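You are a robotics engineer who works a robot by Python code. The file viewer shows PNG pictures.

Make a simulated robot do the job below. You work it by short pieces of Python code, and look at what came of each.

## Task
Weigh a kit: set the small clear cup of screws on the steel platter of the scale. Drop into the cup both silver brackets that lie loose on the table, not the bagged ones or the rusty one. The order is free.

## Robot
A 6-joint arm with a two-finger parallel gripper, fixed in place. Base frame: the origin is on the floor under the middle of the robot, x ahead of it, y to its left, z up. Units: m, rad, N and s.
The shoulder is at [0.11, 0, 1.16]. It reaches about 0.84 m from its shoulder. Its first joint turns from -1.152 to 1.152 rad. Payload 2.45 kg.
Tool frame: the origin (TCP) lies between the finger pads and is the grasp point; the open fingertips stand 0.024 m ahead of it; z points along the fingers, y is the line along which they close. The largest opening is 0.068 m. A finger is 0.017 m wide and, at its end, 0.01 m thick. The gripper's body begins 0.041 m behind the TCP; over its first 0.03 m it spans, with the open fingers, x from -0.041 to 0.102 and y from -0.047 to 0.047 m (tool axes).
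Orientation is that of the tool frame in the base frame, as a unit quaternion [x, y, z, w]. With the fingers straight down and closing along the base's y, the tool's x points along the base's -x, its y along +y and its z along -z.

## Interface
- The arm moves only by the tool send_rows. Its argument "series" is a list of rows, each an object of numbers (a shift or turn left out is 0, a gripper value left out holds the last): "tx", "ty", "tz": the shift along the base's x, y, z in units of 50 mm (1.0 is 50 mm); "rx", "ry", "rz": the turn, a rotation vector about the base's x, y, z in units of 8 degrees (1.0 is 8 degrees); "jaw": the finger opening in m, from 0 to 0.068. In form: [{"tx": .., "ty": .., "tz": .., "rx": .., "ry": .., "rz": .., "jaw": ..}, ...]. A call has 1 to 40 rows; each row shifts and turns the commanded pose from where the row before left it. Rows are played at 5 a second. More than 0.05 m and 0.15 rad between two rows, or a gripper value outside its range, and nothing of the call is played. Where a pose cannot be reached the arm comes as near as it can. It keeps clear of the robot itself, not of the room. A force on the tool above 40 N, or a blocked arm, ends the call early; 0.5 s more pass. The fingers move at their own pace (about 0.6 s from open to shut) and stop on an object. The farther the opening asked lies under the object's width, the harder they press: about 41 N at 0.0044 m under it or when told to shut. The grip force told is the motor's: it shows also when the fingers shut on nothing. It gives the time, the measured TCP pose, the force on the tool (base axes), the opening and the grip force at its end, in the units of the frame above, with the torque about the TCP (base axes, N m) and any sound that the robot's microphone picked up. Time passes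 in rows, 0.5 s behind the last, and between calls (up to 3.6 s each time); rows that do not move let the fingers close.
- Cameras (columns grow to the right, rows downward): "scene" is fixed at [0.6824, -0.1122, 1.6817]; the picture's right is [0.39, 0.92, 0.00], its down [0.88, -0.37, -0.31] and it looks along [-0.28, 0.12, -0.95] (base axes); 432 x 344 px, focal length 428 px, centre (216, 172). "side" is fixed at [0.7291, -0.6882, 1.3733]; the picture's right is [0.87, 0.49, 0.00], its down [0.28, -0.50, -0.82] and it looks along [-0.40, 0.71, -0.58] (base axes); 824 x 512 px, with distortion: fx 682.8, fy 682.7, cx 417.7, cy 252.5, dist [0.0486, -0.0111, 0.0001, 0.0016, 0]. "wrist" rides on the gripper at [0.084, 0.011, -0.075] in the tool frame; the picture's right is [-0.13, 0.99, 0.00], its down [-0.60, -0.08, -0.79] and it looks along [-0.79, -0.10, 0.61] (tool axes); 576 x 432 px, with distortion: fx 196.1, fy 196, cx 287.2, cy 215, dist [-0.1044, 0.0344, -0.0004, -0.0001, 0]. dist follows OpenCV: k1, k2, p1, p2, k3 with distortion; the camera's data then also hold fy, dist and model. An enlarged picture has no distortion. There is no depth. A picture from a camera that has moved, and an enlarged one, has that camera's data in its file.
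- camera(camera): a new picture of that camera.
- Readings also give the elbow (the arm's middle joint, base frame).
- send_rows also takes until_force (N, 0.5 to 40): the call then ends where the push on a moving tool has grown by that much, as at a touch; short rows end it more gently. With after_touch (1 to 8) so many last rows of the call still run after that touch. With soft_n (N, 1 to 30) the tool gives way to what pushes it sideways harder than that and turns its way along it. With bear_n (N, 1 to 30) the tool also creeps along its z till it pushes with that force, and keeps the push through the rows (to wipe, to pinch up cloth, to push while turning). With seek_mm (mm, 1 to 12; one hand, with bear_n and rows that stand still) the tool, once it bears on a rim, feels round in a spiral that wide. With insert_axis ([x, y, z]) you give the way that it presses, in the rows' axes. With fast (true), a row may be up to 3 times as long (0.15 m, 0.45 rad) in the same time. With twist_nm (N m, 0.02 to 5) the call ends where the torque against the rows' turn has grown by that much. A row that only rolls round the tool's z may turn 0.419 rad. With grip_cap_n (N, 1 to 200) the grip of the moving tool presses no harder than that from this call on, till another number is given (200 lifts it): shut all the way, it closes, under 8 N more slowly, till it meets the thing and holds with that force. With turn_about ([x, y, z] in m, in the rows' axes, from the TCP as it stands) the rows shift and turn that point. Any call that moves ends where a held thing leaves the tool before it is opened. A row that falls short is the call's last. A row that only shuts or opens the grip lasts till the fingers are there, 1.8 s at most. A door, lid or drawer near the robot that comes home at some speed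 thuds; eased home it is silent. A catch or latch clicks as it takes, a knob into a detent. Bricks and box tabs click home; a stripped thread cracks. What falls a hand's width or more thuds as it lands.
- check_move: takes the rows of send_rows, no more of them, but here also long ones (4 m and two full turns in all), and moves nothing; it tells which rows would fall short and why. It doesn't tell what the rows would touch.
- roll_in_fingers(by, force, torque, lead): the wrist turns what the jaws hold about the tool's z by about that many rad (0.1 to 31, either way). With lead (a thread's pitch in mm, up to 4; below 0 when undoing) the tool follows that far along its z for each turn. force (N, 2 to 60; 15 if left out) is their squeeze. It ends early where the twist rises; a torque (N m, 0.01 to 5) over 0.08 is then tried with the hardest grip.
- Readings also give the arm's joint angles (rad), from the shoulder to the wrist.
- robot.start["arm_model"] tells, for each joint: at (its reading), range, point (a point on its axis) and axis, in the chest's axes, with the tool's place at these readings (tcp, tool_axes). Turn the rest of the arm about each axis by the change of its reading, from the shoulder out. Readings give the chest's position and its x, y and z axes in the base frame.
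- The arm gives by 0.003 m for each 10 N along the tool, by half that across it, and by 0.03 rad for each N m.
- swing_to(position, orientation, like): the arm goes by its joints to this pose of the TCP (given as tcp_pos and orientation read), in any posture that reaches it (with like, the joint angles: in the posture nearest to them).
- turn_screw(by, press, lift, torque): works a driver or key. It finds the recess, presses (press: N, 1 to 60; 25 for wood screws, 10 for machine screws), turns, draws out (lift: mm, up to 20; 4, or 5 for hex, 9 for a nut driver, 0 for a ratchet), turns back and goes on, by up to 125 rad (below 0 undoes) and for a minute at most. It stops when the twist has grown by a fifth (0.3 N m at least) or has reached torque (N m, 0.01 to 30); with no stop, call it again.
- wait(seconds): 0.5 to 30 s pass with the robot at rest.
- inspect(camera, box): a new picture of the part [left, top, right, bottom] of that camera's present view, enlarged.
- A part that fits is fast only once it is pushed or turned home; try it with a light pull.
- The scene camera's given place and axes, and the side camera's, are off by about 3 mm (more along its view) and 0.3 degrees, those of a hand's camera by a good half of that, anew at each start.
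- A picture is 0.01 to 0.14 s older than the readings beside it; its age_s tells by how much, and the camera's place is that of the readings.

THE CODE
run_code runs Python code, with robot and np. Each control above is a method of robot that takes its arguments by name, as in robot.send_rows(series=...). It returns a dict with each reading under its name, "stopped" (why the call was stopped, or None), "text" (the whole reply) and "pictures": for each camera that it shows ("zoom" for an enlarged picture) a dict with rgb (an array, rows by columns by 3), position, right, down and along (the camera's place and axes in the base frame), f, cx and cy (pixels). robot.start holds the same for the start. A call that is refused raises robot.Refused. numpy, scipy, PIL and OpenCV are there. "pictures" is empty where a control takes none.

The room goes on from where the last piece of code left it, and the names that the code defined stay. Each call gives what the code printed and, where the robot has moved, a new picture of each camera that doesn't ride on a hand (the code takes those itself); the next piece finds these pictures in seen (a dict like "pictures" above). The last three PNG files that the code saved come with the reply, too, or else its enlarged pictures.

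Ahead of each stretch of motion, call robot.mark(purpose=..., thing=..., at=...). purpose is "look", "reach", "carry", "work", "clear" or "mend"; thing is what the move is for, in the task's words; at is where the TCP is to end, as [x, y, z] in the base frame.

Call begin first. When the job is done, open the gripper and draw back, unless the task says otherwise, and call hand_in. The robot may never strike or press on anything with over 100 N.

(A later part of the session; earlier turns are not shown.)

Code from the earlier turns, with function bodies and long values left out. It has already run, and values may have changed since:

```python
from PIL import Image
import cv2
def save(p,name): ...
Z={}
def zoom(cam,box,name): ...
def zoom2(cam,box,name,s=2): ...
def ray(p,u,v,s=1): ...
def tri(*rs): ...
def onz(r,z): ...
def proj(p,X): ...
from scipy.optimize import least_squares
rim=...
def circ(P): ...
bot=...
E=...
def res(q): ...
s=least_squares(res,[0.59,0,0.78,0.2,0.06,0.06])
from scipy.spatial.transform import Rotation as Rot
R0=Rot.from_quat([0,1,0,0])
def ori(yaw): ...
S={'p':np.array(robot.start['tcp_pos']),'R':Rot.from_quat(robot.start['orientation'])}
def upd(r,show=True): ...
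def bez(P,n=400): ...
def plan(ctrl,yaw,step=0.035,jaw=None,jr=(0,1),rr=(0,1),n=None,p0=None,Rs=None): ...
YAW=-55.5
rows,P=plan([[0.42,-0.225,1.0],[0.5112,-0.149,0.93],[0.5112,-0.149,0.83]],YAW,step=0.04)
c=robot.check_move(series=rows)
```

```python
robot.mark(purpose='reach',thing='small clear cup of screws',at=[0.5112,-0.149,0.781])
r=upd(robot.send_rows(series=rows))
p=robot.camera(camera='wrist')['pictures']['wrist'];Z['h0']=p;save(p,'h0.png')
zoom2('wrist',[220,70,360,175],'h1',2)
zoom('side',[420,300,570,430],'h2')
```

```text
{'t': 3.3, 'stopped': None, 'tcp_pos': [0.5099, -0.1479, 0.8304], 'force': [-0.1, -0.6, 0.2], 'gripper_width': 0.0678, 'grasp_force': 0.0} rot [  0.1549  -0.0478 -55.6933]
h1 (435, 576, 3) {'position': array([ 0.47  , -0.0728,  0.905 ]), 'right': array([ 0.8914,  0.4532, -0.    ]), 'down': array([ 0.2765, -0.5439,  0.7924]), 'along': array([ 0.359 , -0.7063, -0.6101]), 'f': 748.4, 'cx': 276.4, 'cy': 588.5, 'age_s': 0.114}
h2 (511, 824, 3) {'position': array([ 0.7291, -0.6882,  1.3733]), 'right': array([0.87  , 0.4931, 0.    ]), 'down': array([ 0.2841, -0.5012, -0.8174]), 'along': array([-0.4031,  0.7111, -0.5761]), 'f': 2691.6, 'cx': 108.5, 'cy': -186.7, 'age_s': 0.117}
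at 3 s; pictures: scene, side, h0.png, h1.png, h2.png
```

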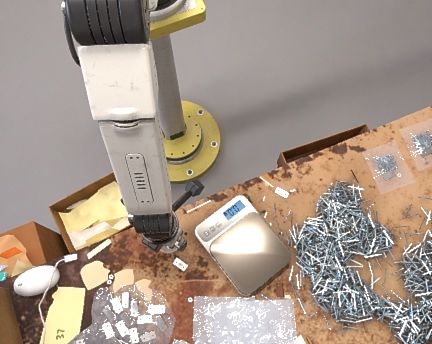

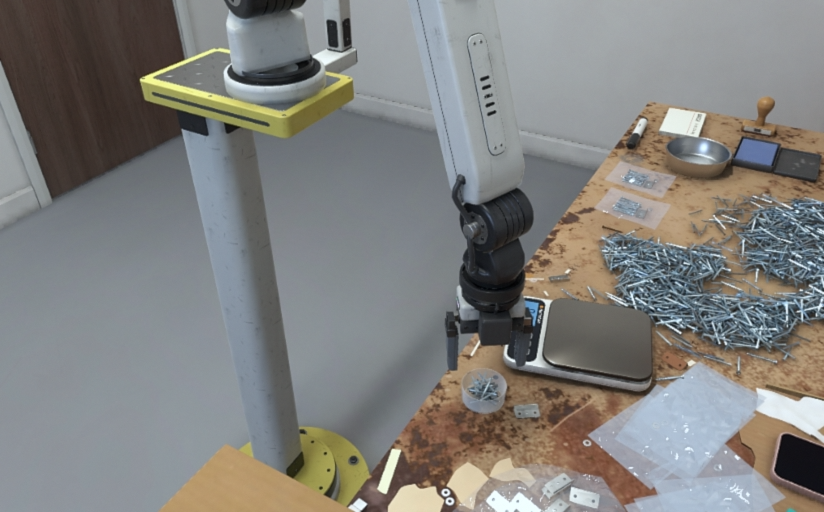

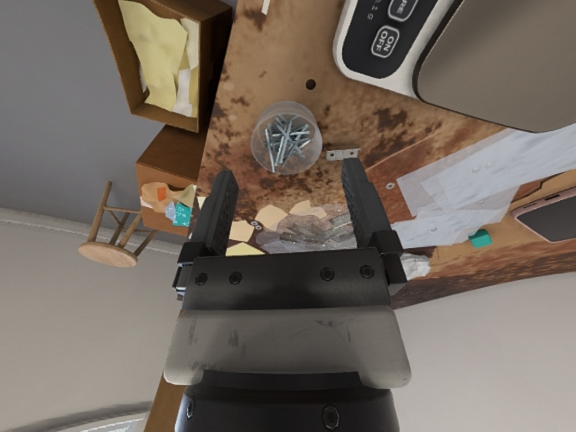

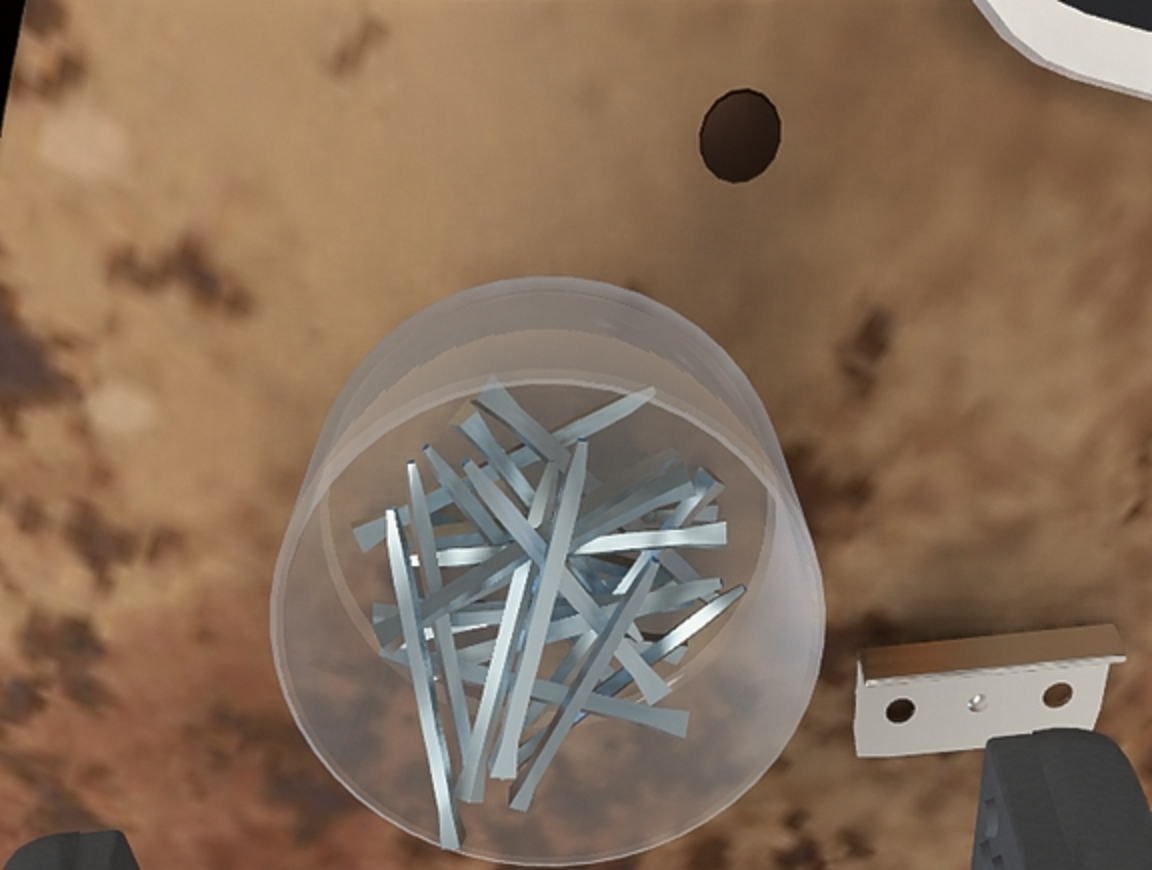

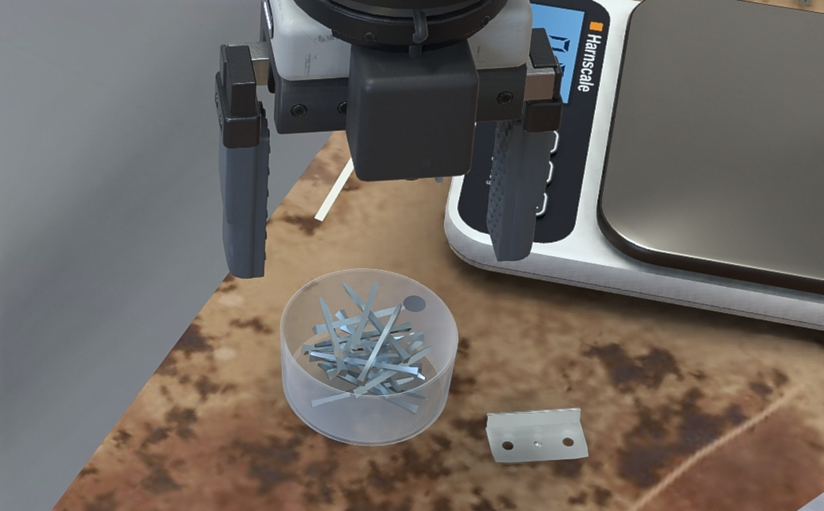

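```python
for n,pc,ph in [('h1',(238.5,526),(900.5,710.5)),('h2',(268.5,572.5),(1057.5,694.5)),('dot',(516.5,319),(740,136))]:
    print(n,*tri(ray(Z['w1'],*pc,2),ray(Z['h1'],*ph,2)), onz(ray(Z['h1'],*ph,2),0.751))
rim['h1']=([(271,620),(296,515),(370,425),(460,380),(550,369),(660,390),(750,448),(810,540),(825,620),(795,735),(700,830),(560,866),(420,838),(310,745)],2)
for z in (0.774,0.776,0.778):
    for k,(pts,s) in rim.items():
        print(z,k,*circ(np.array([onz(ray(Z[k],*q,s),z) for q in pts])))
print(circ(np.array([onz(ray(Z['h1'],*q,2),0.750) for q in [(325,425),(380,345),(460,293),(550,276),(640,292),(720,347),(768,415)]])))
# screw tips
print(tri(ray(Z['h1'],583,441,2),ray(Z['s1'],290,154),ray(Z['t1'],454,218,2)))
print(tri(ray(Z['h1'],503,777,2),ray(Z['s1'],222,286),ray(Z['t1'],272,308,2)))
print(tri(ray(Z['h1'],451,848,2),ray(Z['t1'],245,258,2)))
for sy in (-1,1):
    X=S['p']+S['R'].apply([0,sy*0.039,0.024]);print(proj(Z['h2'],X),proj(Z['h1'],X)*2)
```

```text
h1 [ 0.5559 -0.1498  0.7528] [0.0007, 0.0007] [ 0.5561 -0.1503  0.751 ]
h2 [ 0.5711 -0.1397  0.7529] [0.0008, 0.0008] [ 0.5714 -0.1401  0.751 ]
dot [ 0.5069 -0.1088  0.752 ] [0.0004, 0.0004] [ 0.5068 -0.1088  0.751 ]
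0.774 s1 [ 0.513  -0.1471] 0.02670382377047526 0.00020830311177103965
0.774 t1 [ 0.511  -0.1512] 0.026981066376902237 0.0002737191554164837
0.774 w1 [ 0.5106 -0.1476] 0.026645104983652645 0.00027698513746457585
0.774 h1 [ 0.5083 -0.1492] 0.027119223487431444 0.00012664809313225108
0.776 s1 [ 0.5137 -0.1489] 0.026614707055065166 0.00020760795705129215
0.776 t1 [ 0.5114 -0.1511] 0.02692161707343081 0.00027311605052408096
0.776 w1 [ 0.5087 -0.1488] 0.026478207990332715 0.00027525018514723104
0.776 h1 [ 0.5077 -0.1481] 0.026705189541052984 0.00012471453445848363
0.778 s1 [ 0.5144 -0.1507] 0.026525590339662546 0.00020691280233154995
0.778 t1 [ 0.5118 -0.151 ] 0.02686216776997201 0.00027251294563166535
0.778 w1 [ 0.5069 -0.1499] 0.026311310997011436 0.00027351523282987886
0.778 h1 [ 0.5072 -0.1469] 0.026291155594678282 0.0001227809757847051
(array([ 0.5087, -0.1499]), np.float64(0.025709552185991455), np.float64(7.645814376390195e-05))
(array([ 0.5109, -0.1329,  0.768 ]), [0.0077, 0.0067, 0.0054])
(array([ 0.5158, -0.1675,  0.7711]), [0.0041, 0.0043, 0.0027])
(array([ 0.5083, -0.1711,  0.7796]), [0.0006, 0.0006])
[233.2472 260.2439] [130.9182 912.1329]
[493.4086 244.2635] [1040.919   823.0153]
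at 3 s; pictures: none, as the robot has not moved
```

```python
def overlay(name,pts,s=2,out=None):
    im=cv2.resize(np.ascontiguousarray(Z[name]['rgb']),None,fx=s,fy=s,interpolation=cv2.INTER_CUBIC)
    for X in pts:
        u=(proj(Z[name],X)+0.5)*s-0.5;cv2.circle(im,(int(round(u[0])),int(round(u[1]))),3,(255,0,0),-1)
    Image.fromarray(im).save((out or name)+'.png')
def tips(w=None):
    w=S['r']['gripper_width'] if w is None else w
    return [S['p']+S['R'].apply([x,sy*(w/2+t),z]) for sy in (-1,1) for x in (-0.0085,0.0085) for t in (0,0.01) for z in (0.024,0)]
zoom('wrist',[195,125,395,275],'h3');overlay('h3',tips())
zoom('side',[435,320,540,385],'h4');overlay('h4',tips(),1)
POSE={'h':(S['p'].copy(),S['R'])}
print(S['R'].inv().apply(Z['h3']['position']-S['p']))
```

```text
h3 (435, 576, 3) {'position': array([ 0.47  , -0.0728,  0.905 ]), 'right': array([ 0.8914,  0.4532, -0.    ]), 'down': array([ 0.2765, -0.5439,  0.7924]), 'along': array([ 0.359 , -0.7063, -0.6101]), 'f': 539.7, 'cx': 264.4, 'cy': 261.5, 'age_s': 0.114}
h4 (511, 824, 3) {'position': array([ 0.7291, -0.6882,  1.3733]), 'right': array([0.87  , 0.4931, 0.    ]), 'down': array([ 0.2841, -0.5012, -0.8174]), 'along': array([-0.4031,  0.7111, -0.5761]), 'f': 5370.8, 'cx': -135.4, 'cy': -529.9, 'age_s': 0.117}
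[ 0.0845  0.0096 -0.0746]
at 3 s; pictures: h3.png, h4.png
```

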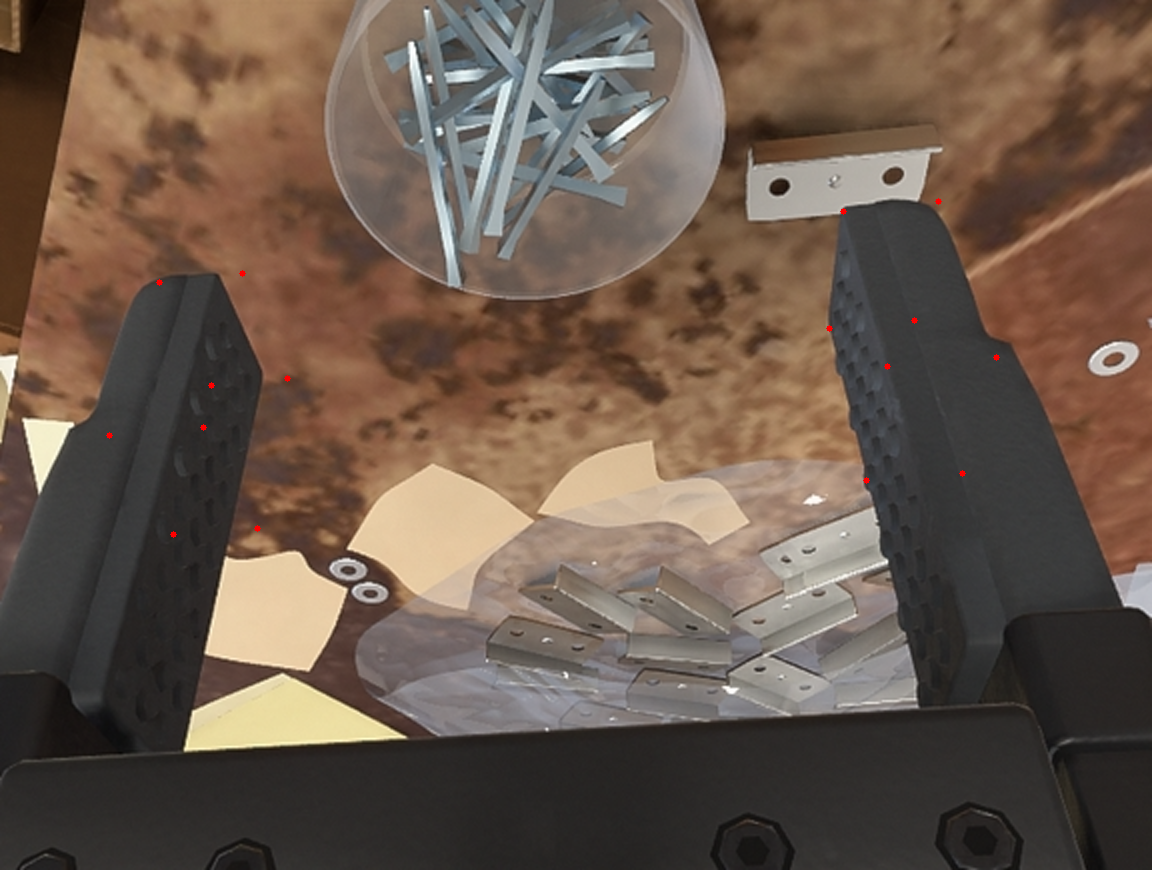

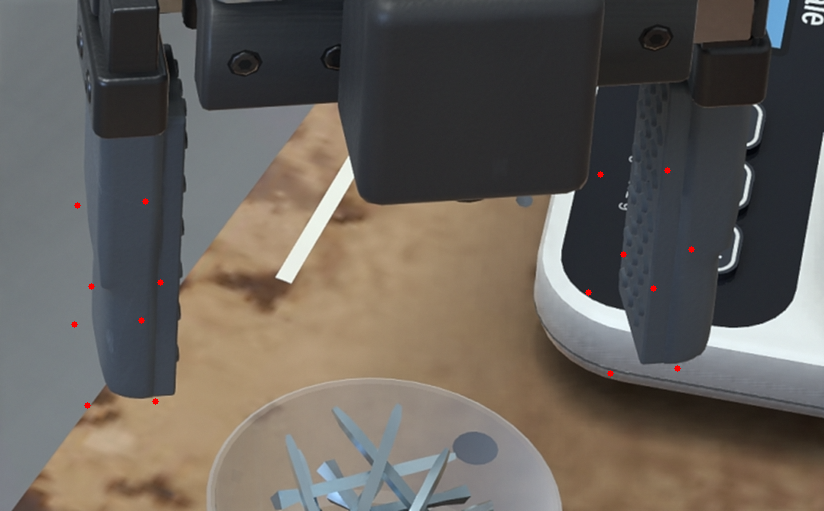

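```python
robot.mark(purpose='reach',thing='small clear cup of screws',at=[0.5096,-0.1484,0.780])
rows,P=plan([[0.5096,-0.1484,0.780]],YAW,n=5)
rows+=[{'jaw':0.0}]
r=upd(robot.send_rows(series=rows,grip_cap_n=12))
print(r['text'])
zoom2('wrist',[195,125,395,275],'i1',2)
zoom('side',[420,330,570,430],'i2')
```

```text
{'t': 6.0, 'stopped': None, 'tcp_pos': [0.5098, -0.1491, 0.7807], 'force': [1.1, 0.2, -0.1], 'gripper_width': 0.0533, 'grasp_force': 9.4} rot [  0.       0.     -55.0261]
t: 6.0
tcp_pos: [0.5098, -0.1491, 0.7807]
orientation: [0.462, 0.887, 0.0, 0.0]
force: [1.1, 0.2, -0.1]
moment: [0.02, -0.02, 0.02]
gripper_width: 0.0533
grasp_force: 9.4
joint angles: [0.358, 1.105, 0.0, 1.73, 0.005, 0.305, 0.6]
elbow: [0.3867, -0.1022, 1.2772]
joints allow a turn about the tool's z of: [2.269, -3.665]
chest position: [0.1103, -0.0016, 1.1594]
chest axes: [[1.0, 0.0, 0.0], [0.0, 1.0, 0.0], [0.0, 0.0, 1.0]]
i1 (435, 576, 3) {'position': array([ 0.4701, -0.0731,  0.8562]), 'right': array([0.8872, 0.4614, 0.0006]), 'down': array([ 0.2809, -0.5413,  0.7925]), 'along': array([ 0.3659, -0.703 , -0.6099]), 'f': 539.7, 'cx': 264.4, 'cy': 261.5, 'age_s': 0.098}
i2 (511, 824, 3) {'position': array([ 0.7291, -0.6882,  1.3733]), 'right': array([0.87  , 0.4931, 0.    ]), 'down': array([ 0.2841, -0.5012, -0.8174]), 'along': array([-0.4031,  0.7111, -0.5761]), 'f': 3497.9, 'cx': 17.8, 'cy': -395.7, 'age_s': 0.101}
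at 6 s; pictures: scene, side, i1.png, i2.png
```

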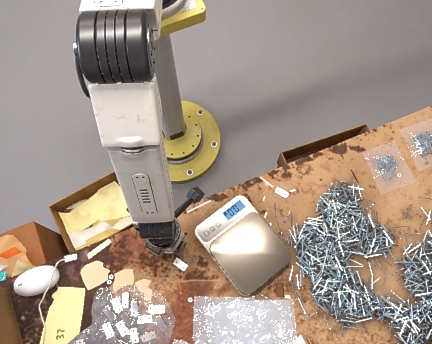

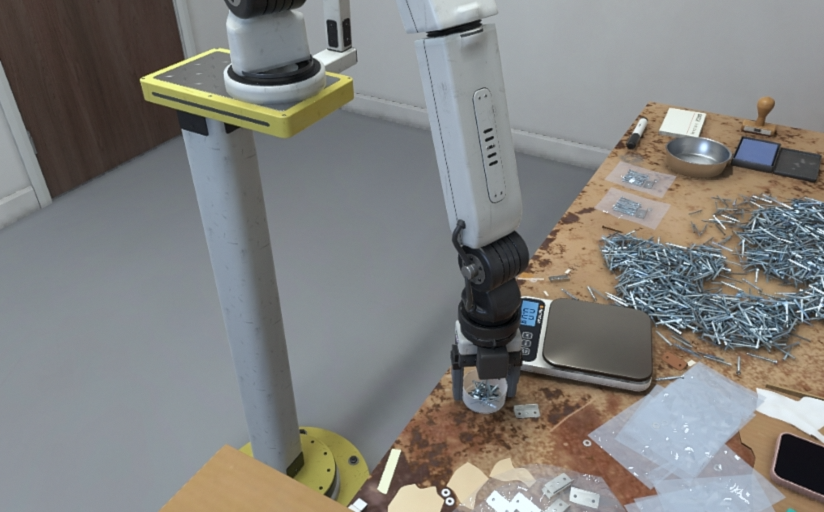

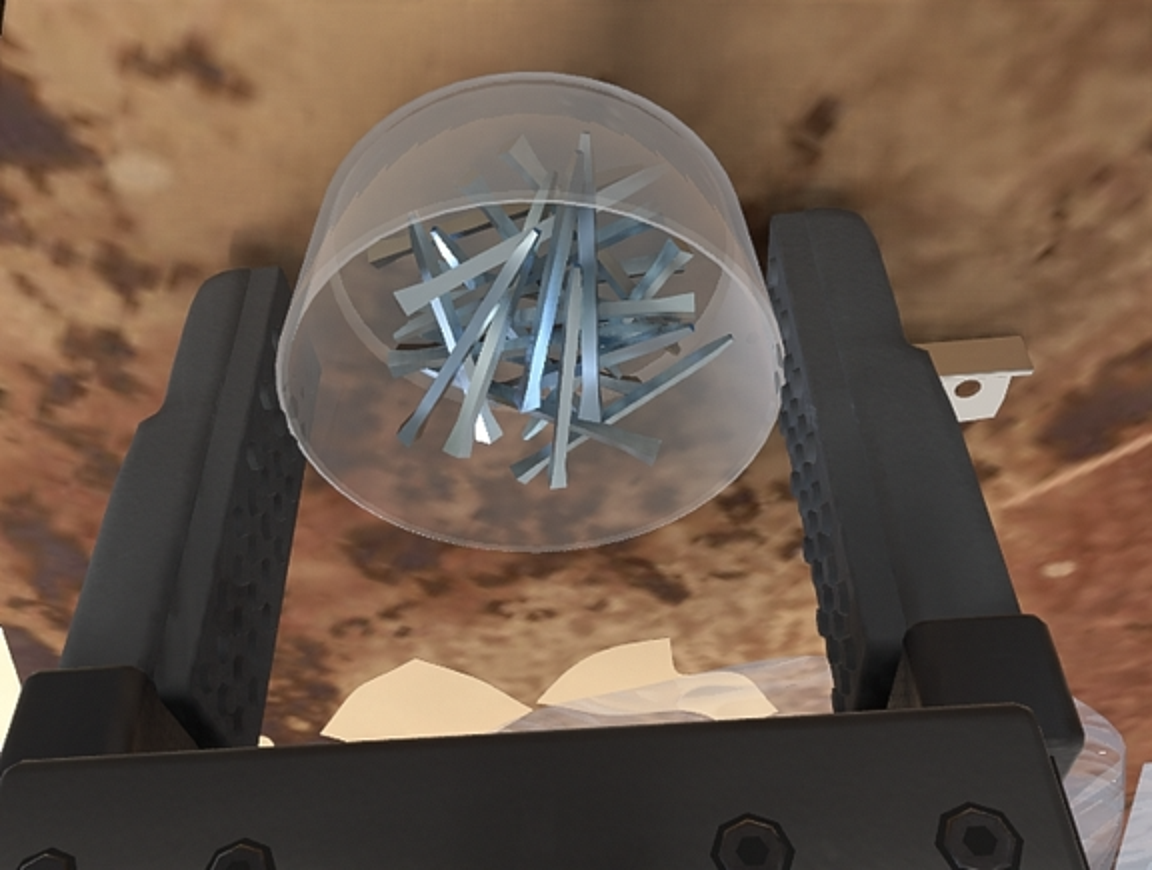

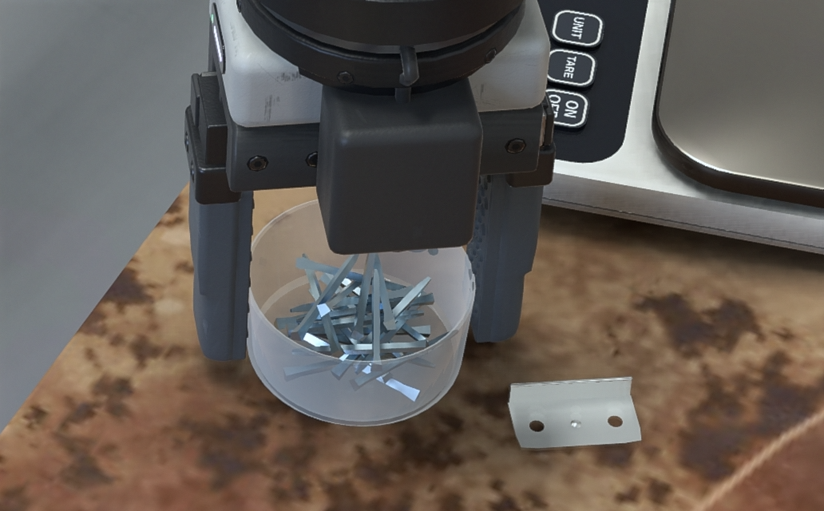

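```python
robot.mark(purpose='carry',thing='small clear cup of screws, to the steel platter of the scale',at=[0.600,0.001,0.807])
rows,P=plan([[0.5098,-0.1491,0.85],[0.52,-0.13,0.87],[0.600,0.001,0.87],[0.600,0.001,0.85],[0.600,0.001,0.812]],None,step=0.024)
print(P)
r=upd(robot.send_rows(series=rows))
zoom2('wrist',[195,125,395,275],'j1',2)
zoom('side',[490,280,670,400],'j2')
zoom('side',[420,330,570,430],'j3')
```

```text
[[ 0.5098 -0.1491  0.7807]
 [ 0.5098 -0.1491  0.7835]
 [ 0.5099 -0.1489  0.7914]
 [ 0.5106 -0.1477  0.8036]
 [ 0.5127 -0.1439  0.8189]
 [ 0.5181 -0.1348  0.8344]
 [ 0.5269 -0.12    0.8464]
 [ 0.5378 -0.1018  0.8539]
 [ 0.5496 -0.0822  0.858 ]
 [ 0.5616 -0.0623  0.8592]
 [ 0.5732 -0.0431  0.858 ]
 [ 0.5839 -0.0254  0.854 ]
 [ 0.5929 -0.0107  0.8464]
 [ 0.5983 -0.0017  0.8346]
 [ 0.5998  0.0007  0.8227]
 [ 0.6     0.001   0.8148]
 [ 0.6     0.001   0.812 ]]
{'t': 9.6, 'stopped': None, 'tcp_pos': [0.6004, 0.0019, 0.8144], 'force': [-0.1, -0.5, -0.4], 'gripper_width': 0.0529, 'grasp_force': 8.8} rot [  0.       0.     -55.0261]
j1 (435, 576, 3) {'position': array([0.5593, 0.0786, 0.8891]), 'right': array([ 0.8873,  0.4613, -0.0002]), 'down': array([ 0.2812, -0.5408,  0.7927]), 'along': array([ 0.3656, -0.7034, -0.6096]), 'f': 539.7, 'cx': 264.4, 'cy': 261.5, 'age_s': 0.107}
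j2 (511, 824, 3) {'position': array([ 0.7291, -0.6882,  1.3733]), 'right': array([0.87  , 0.4931, 0.    ]), 'down': array([ 0.2841, -0.5012, -0.8174]), 'along': array([-0.4031,  0.7111, -0.5761]), 'f': 2913.0, 'cx': -275.6, 'cy': -116.6, 'age_s': 0.11}
j3 (511, 824, 3) {'position': array([ 0.7291, -0.6882,  1.3733]), 'right': array([0.87  , 0.4931, 0.    ]), 'down': array([ 0.2841, -0.5012, -0.8174]), 'along': array([-0.4031,  0.7111, -0.5761]), 'f': 3497.9, 'cx': 17.8, 'cy': -395.7, 'age_s': 0.11}
at 10 s; pictures: scene, side, j1.png, j2.png, j3.png
```

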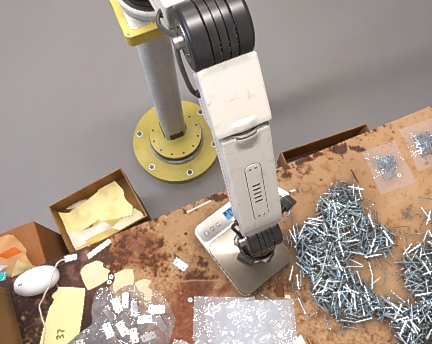

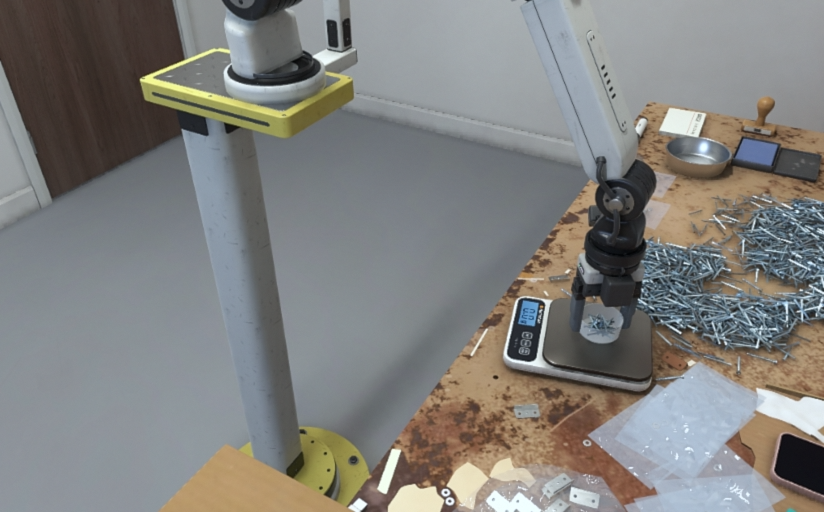

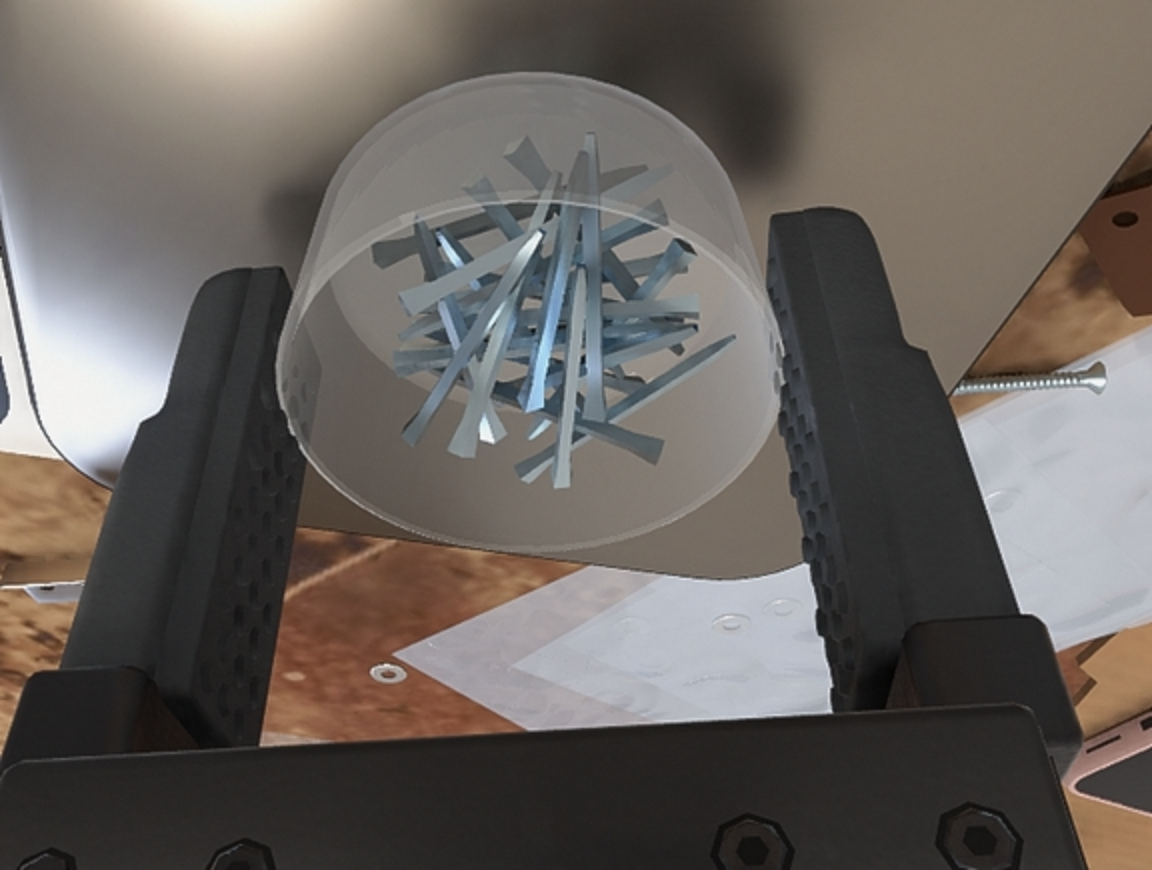

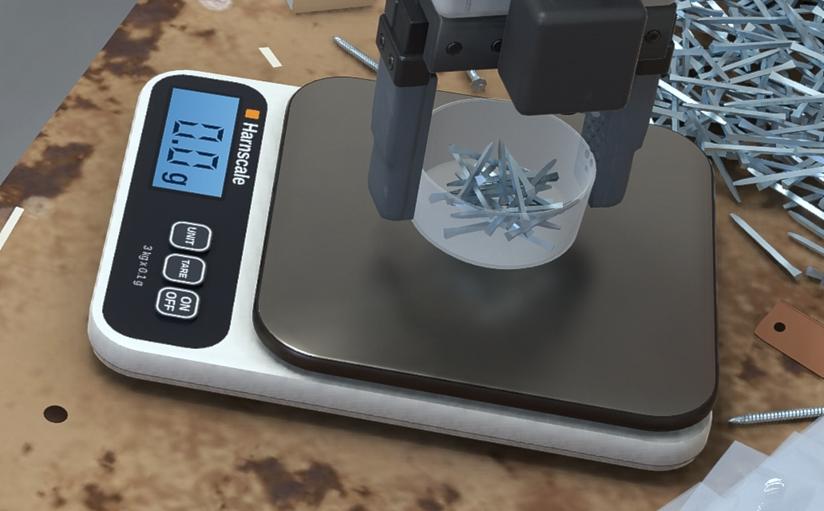

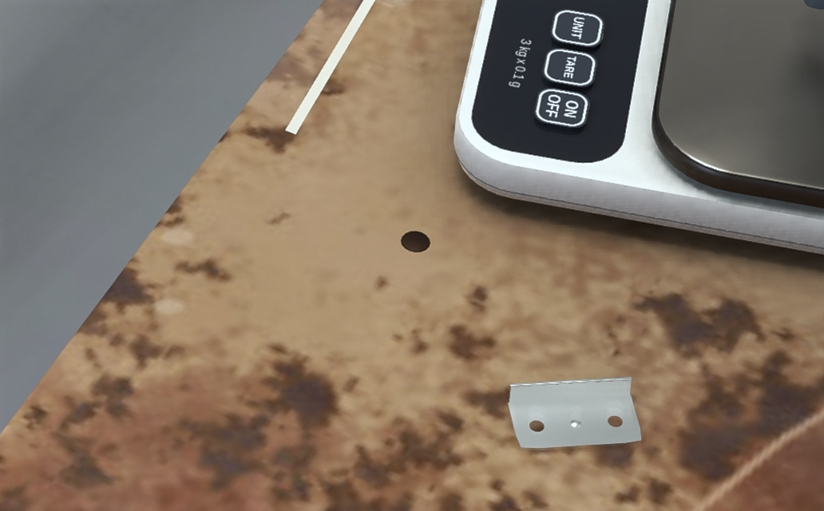

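```python
r=upd(robot.send_rows(series=[{'tz':-0.05}]*2+[{'tz':-0.025}]*6,until_force=2.5))
zoom('side',[490,280,670,400],'k2')
```

```text
{'t': 11.0, 'stopped': "stopped in row 5: the force on the tool changed by as much as was asked; the commanded pose now lies on the row's line, as far along as the tool got", 'tcp_pos': [0.5995, 0.0009, 0.8069], 'force': [-0.2, -0.9, 0.4], 'gripper_width': 0.0529, 'grasp_force': 8.8} rot [  0.       0.     -55.0261]
k2 (511, 824, 3) {'position': array([ 0.7291, -0.6882,  1.3733]), 'right': array([0.87  , 0.4931, 0.    ]), 'down': array([ 0.2841, -0.5012, -0.8174]), 'along': array([-0.4031,  0.7111, -0.5761]), 'f': 2913.0, 'cx': -275.6, 'cy': -116.6, 'age_s': 0.1}
at 11 s; pictures: scene, side, k2.png
```

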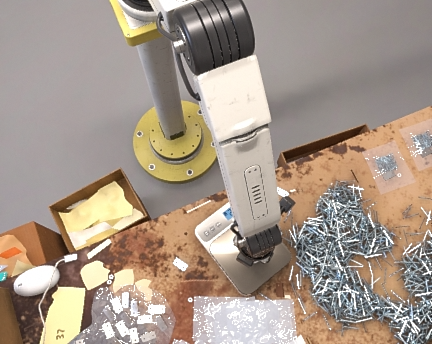

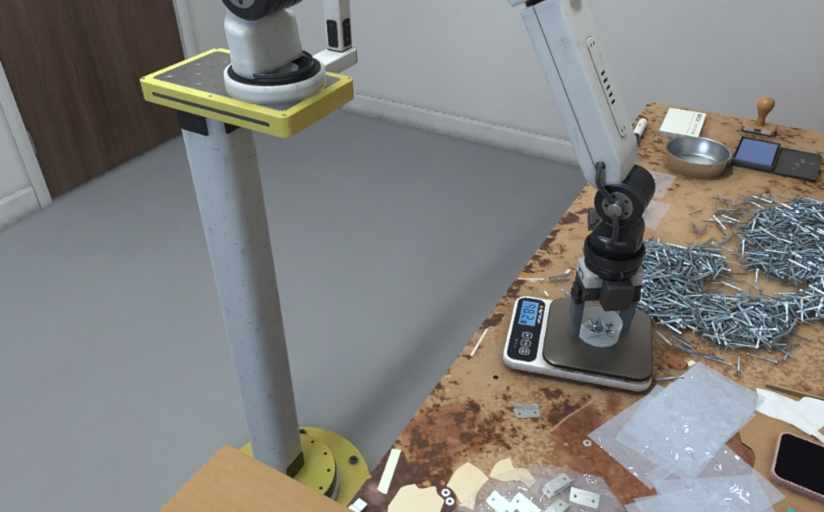

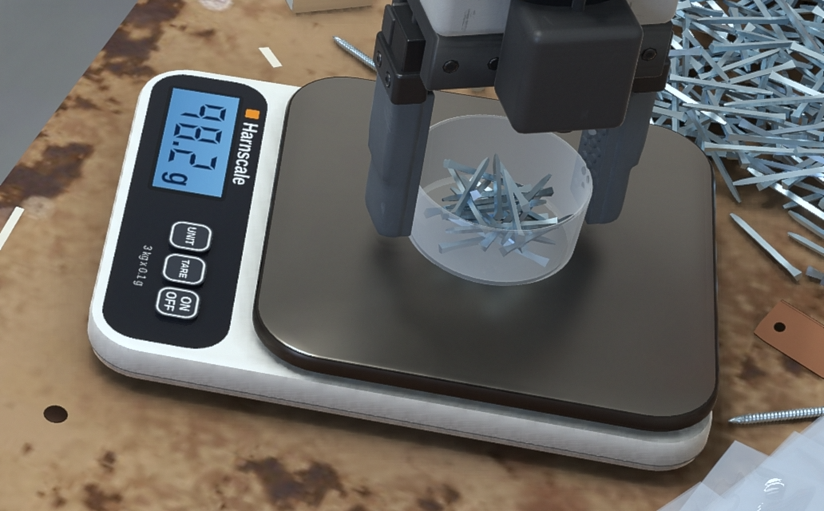

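```python
CUP=np.array([0.5997,0.0012])
robot.mark(purpose='clear',thing='small clear cup of screws',at=[0.5995,0.0009,0.84])
r=upd(robot.send_rows(series=[{'jaw':0.068},{'tz':0.15},{'tz':0.3},{'tz':0.25}]))
robot.mark(purpose='reach',thing='first loose silver bracket',at=[0.563,-0.1422,0.776])
rows,P=plan([[0.598,-0.004,0.865],[0.57,-0.115,0.865],[0.563,-0.1422,0.85],[0.563,-0.1422,0.797]],-56,step=0.028,jaw=0.044,jr=(0.5,1))
print(P)
r=upd(robot.send_rows(series=rows))
zoom2('wrist',[220,110,360,215],'l1',2)
zoom('side',[475,365,580,430],'l2')
zoom('side',[490,280,670,400],'l3')
```

```text
{'t': 12.6, 'stopped': None, 'tcp_pos': [0.6011, 0.0014, 0.8434], 'force': [0.0, 0.0, 0.6], 'gripper_width': 0.0679, 'grasp_force': 0.1} rot [  0.       0.     -55.0261]
[[ 0.6011  0.0014  0.8434]
 [ 0.6003 -0.0008  0.847 ]
 [ 0.5973 -0.0108  0.8526]
 [ 0.5926 -0.0277  0.8565]
 [ 0.587  -0.049   0.8584]
 [ 0.5808 -0.0728  0.8577]
 [ 0.5745 -0.0972  0.8538]
 [ 0.5688 -0.1194  0.845 ]
 [ 0.5649 -0.1349  0.8299]
 [ 0.5633 -0.1409  0.8133]
 [ 0.563  -0.1421  0.8014]
 [ 0.563  -0.1422  0.797 ]]
{'t': 15.3, 'stopped': None, 'tcp_pos': [0.5623, -0.1428, 0.7941], 'force': [0.1, 0.7, 0.4], 'gripper_width': 0.0438, 'grasp_force': 0.0} rot [ -0.0069   0.2562 -56.2057]
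l1 (435, 576, 3) {'position': array([ 0.5242, -0.0659,  0.871 ]), 'right': array([ 0.8969,  0.4422, -0.002 ]), 'down': array([ 0.2719, -0.548 ,  0.791 ]), 'along': array([ 0.3486, -0.7101, -0.6118]), 'f': 775.0, 'cx': 276.0, 'cy': 433.8, 'age_s': 0.091}
l2 (511, 824, 3) {'position': array([ 0.7291, -0.6882,  1.3733]), 'right': array([0.87  , 0.4931, 0.    ]), 'down': array([ 0.2841, -0.5012, -0.8174]), 'along': array([-0.4031,  0.7111, -0.5761]), 'f': 5373.1, 'cx': -447.7, 'cy': -881.0, 'age_s': 0.094}
l3 (511, 824, 3) {'position': array([ 0.7291, -0.6882,  1.3733]), 'right': array([0.87  , 0.4931, 0.    ]), 'down': array([ 0.2841, -0.5012, -0.8174]), 'along': array([-0.4031,  0.7111, -0.5761]), 'f': 2913.0, 'cx': -275.6, 'cy': -116.6, 'age_s': 0.094}
at 15 s; pictures: scene, side, l1.png, l2.png, l3.png
```

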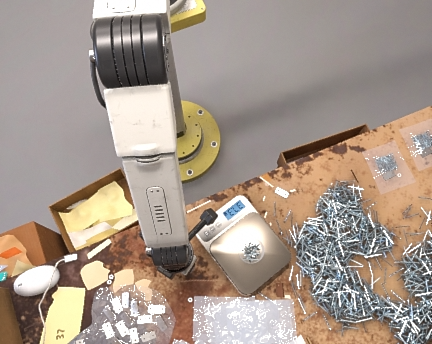

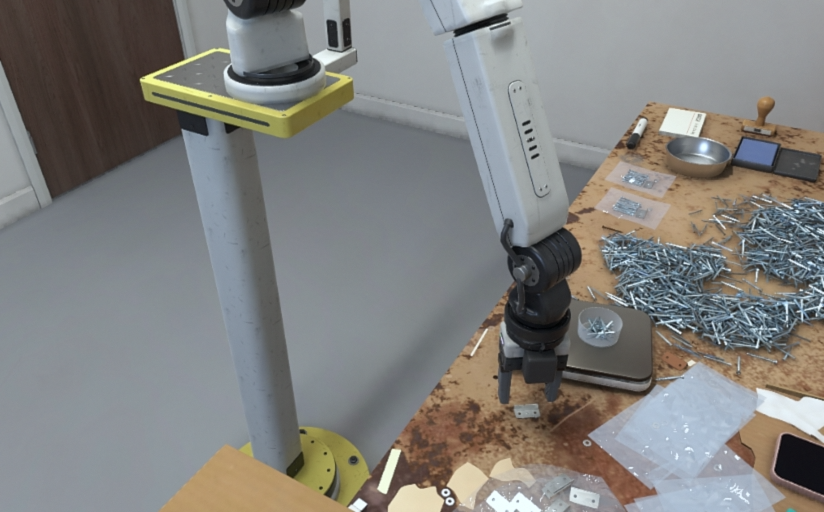

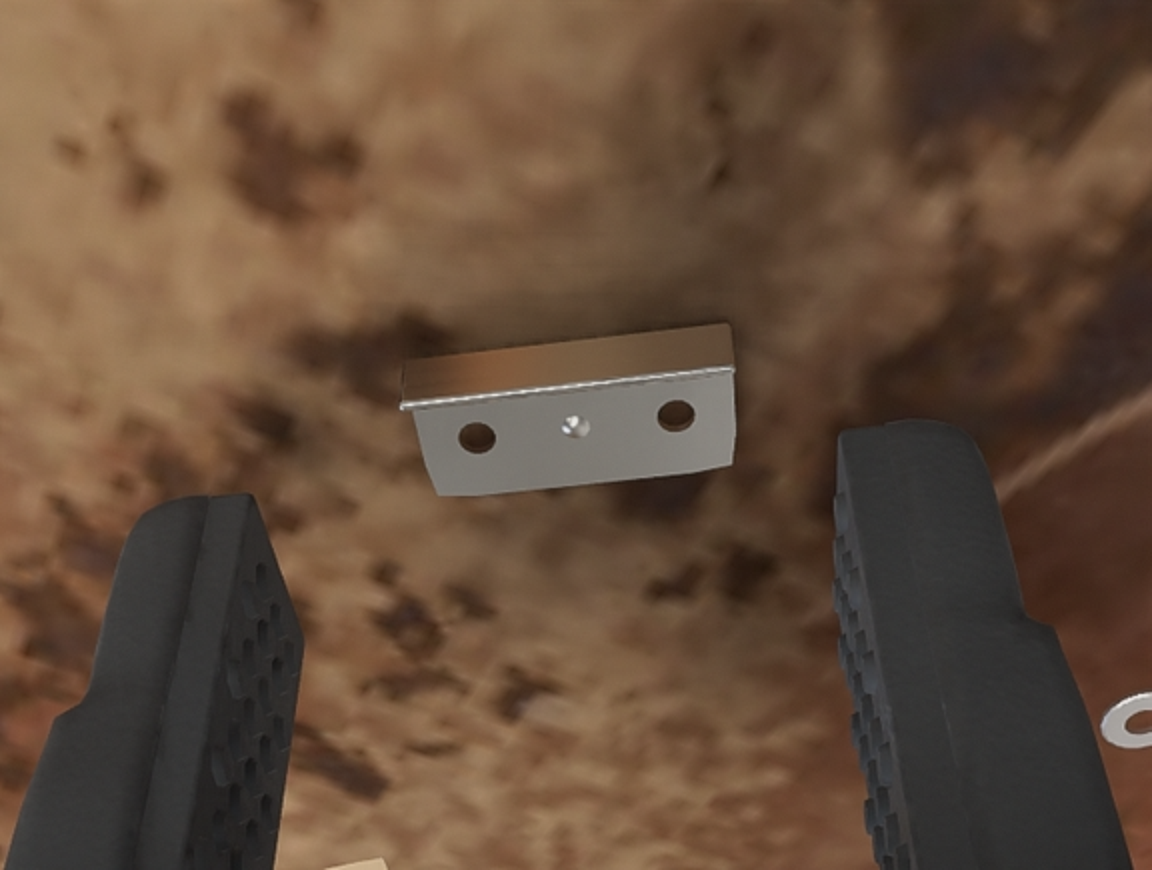

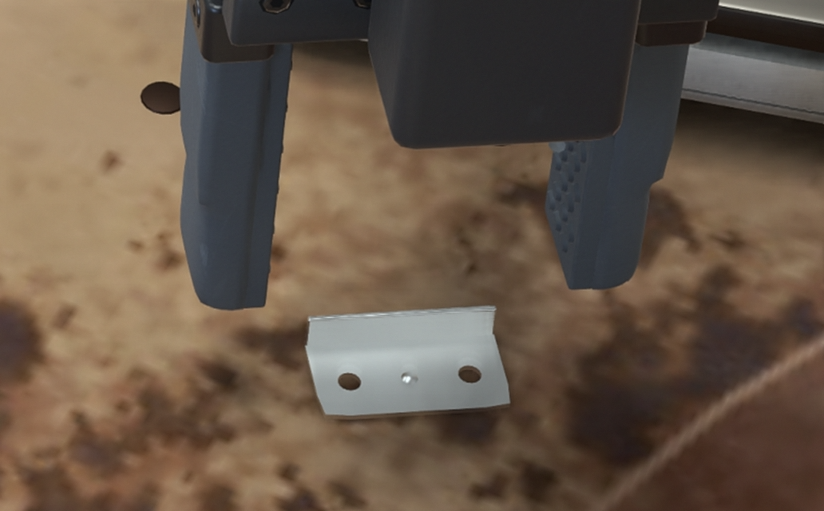

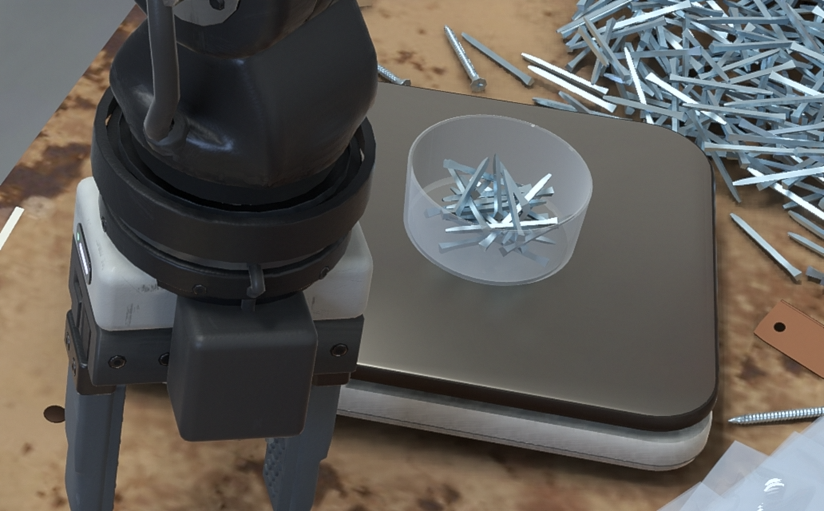

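```python
def T(X): return S['R'].inv().apply(X-S['p'])*1000
for n,a,b in [('hole1',(477,438),(349.5,381)),('hole2',(676,415.5),(470,374)),('ft1',(401,406),(309,318)),('ft2',(735,369),(495,307)),('e1',(438,495),(325,415)),('e2',(733,464),(510,403)),('tipL -x',(304,635),(265,306)),('tipR +x',(838,433),(546,215))]:
    X,e=tri(ray(Z['l1'],*a,2),ray(Z['l2'],*b));print(n,X,e,T(X), T(onz(ray(Z['l1'],*a,2),X[2])))
for n,ph,a in [('h1',(900.5,710.5),(477,438)),('h2',(1057.5,694.5),(676,415.5))]:
    print(tri(ray(Z['l1'],*a,2),ray(Z['h1'],*ph,2)))
print(T(Z['l1']['position']))
am=robot.start['arm_model']
def fk(q):
    p=np.array(am['tcp'])
    for i in reversed(range(7)):
        a=np.array(am['axis'][i]);c=np.array(am['point'][i])
        p=c+Rot.from_rotvec(a*(q[i]-am['at'][i])).apply(p-c)
    return p+[0.11,0,1.16]
print(fk(S['r']['joint angles']))
zoom2('scene',[210,192,290,272],'l4',2)
```

```text
hole1 [ 0.5593 -0.1489  0.751 ] [0.002, 0.002] [-3.5901 -5.9297 43.0516] [-3.0321 -7.8894 43.0543]
hole2 [ 0.5747 -0.1387  0.7508] [0.002, 0.002] [-3.6765 12.5615 43.3104] [-3.1474 10.6507 43.313 ]
ft1 [ 0.5505 -0.145   0.7565] [0.0021, 0.0021] [  4.5694 -11.0321  37.6626] [  5.1412 -13.0327  37.6654]
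ft2 [ 0.5745 -0.1291  0.7561] [0.0018, 0.0018] [ 4.3881 17.7695 37.9855] [ 4.8621 15.9973 37.9878]
e1 [ 0.5586 -0.1567  0.7509] [0.002, 0.002] [ -9.7184 -10.8237  43.1431] [ -9.1625 -12.7678  43.1458]
e2 [ 0.5821 -0.1411  0.7508] [0.0018, 0.0018] [-9.8175 17.4417 43.2911] [-9.3087 15.6309 43.2935]
tipL -x [ 0.5484 -0.1598  0.7722] [0.0021, 0.0021] [ -6.4433 -21.013   21.9071] [ -5.8882 -23.0306  21.9099]
tipR +x [ 0.5783 -0.122   0.7713] [0.0018, 0.0018] [ 8.265  24.8266 22.8271] [ 8.7608 22.999  22.8295]
(array([ 0.5584, -0.1524,  0.7469]), [0.0, 0.0])
(array([ 0.5747, -0.1423,  0.7459]), [0.0, 0.0])
[ 85.4416  11.101  -76.5201]
[ 0.5615 -0.1428  0.7955]
l4 (344, 432, 3) {'position': array([ 0.6824, -0.1122,  1.6817]), 'right': array([0.3855, 0.9227, 0.    ]), 'down': array([ 0.8778, -0.3667, -0.3081]), 'along': array([-0.2843,  0.1188, -0.9514]), 'f': 1838.8, 'cx': 69.8, 'cy': -86.0, 'age_s': 0.105}
at 15 s; pictures: l4.png
```

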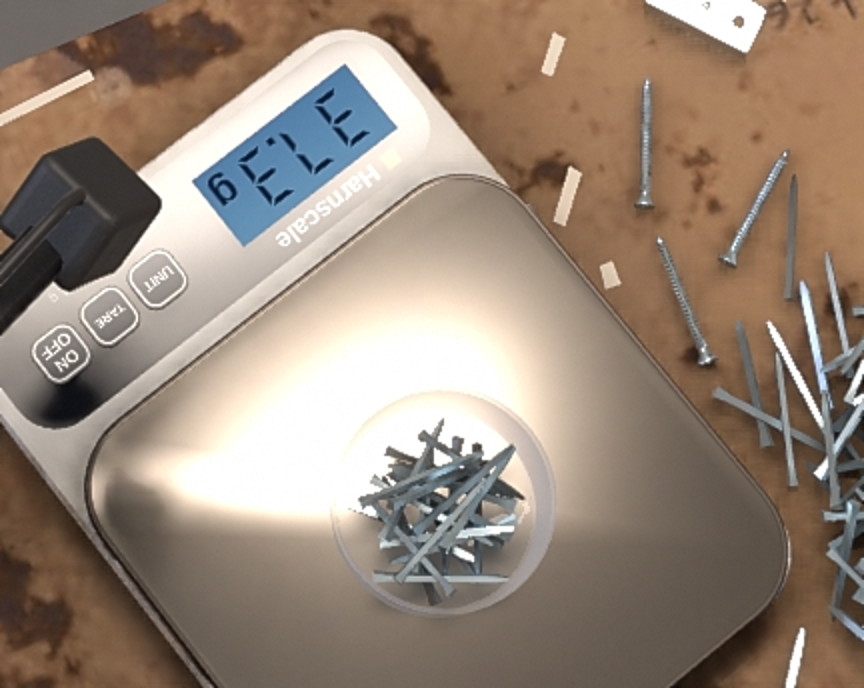

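```python
tgt=S['p']+S['R'].apply([0,0.0014,0]);tgt[2]=S['p'][2]-0.0207
robot.mark(purpose='reach',thing='first loose silver bracket',at=[float(v) for v in tgt])
rows,P=plan([tgt],None,n=4)
r=upd(robot.send_rows(series=rows,until_force=4))
zoom('side',[475,365,580,430],'m0')
if r['stopped'] is None:
    r=upd(robot.send_rows(series=[{'jaw':0.0}],grip_cap_n=14))
    zoom2('wrist',[220,110,360,215],'m1',2)
    zoom('side',[475,365,580,430],'m2')
```

```text
{'t': 16.7, 'stopped': None, 'tcp_pos': [0.5641, -0.1407, 0.7739], 'force': [-0.2, -0.8, 0.8], 'gripper_width': 0.0438, 'grasp_force': 0.0} rot [ -0.0069   0.2562 -56.2057]
m0 (511, 824, 3) {'position': array([ 0.7291, -0.6882,  1.3733]), 'right': array([0.87  , 0.4931, 0.    ]), 'down': array([ 0.2841, -0.5012, -0.8174]), 'along': array([-0.4031,  0.7111, -0.5761]), 'f': 5373.1, 'cx': -447.7, 'cy': -881.0, 'age_s': 0.091}
{'t': 18.3, 'stopped': None, 'tcp_pos': [0.5642, -0.1406, 0.7739], 'force': [-0.5, 0.1, -0.6], 'gripper_width': 0.0287, 'grasp_force': 12.5} rot [  0.0471   0.1551 -56.2056]
m1 (435, 576, 3) {'position': array([ 0.5253, -0.0641,  0.85  ]), 'right': array([ 0.8962,  0.4436, -0.0001]), 'down': array([ 0.2712, -0.5476,  0.7916]), 'along': array([ 0.3511, -0.7095, -0.611 ]), 'f': 775.0, 'cx': 276.0, 'cy': 433.8, 'age_s': 0.093}
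m2 (511, 824, 3) {'position': array([ 0.7291, -0.6882,  1.3733]), 'right': array([0.87  , 0.4931, 0.    ]), 'down': array([ 0.2841, -0.5012, -0.8174]), 'along': array([-0.4031,  0.7111, -0.5761]), 'f': 5373.1, 'cx': -447.7, 'cy': -881.0, 'age_s': 0.095}
at 18 s; pictures: scene, side, m0.png, m1.png, m2.png
```

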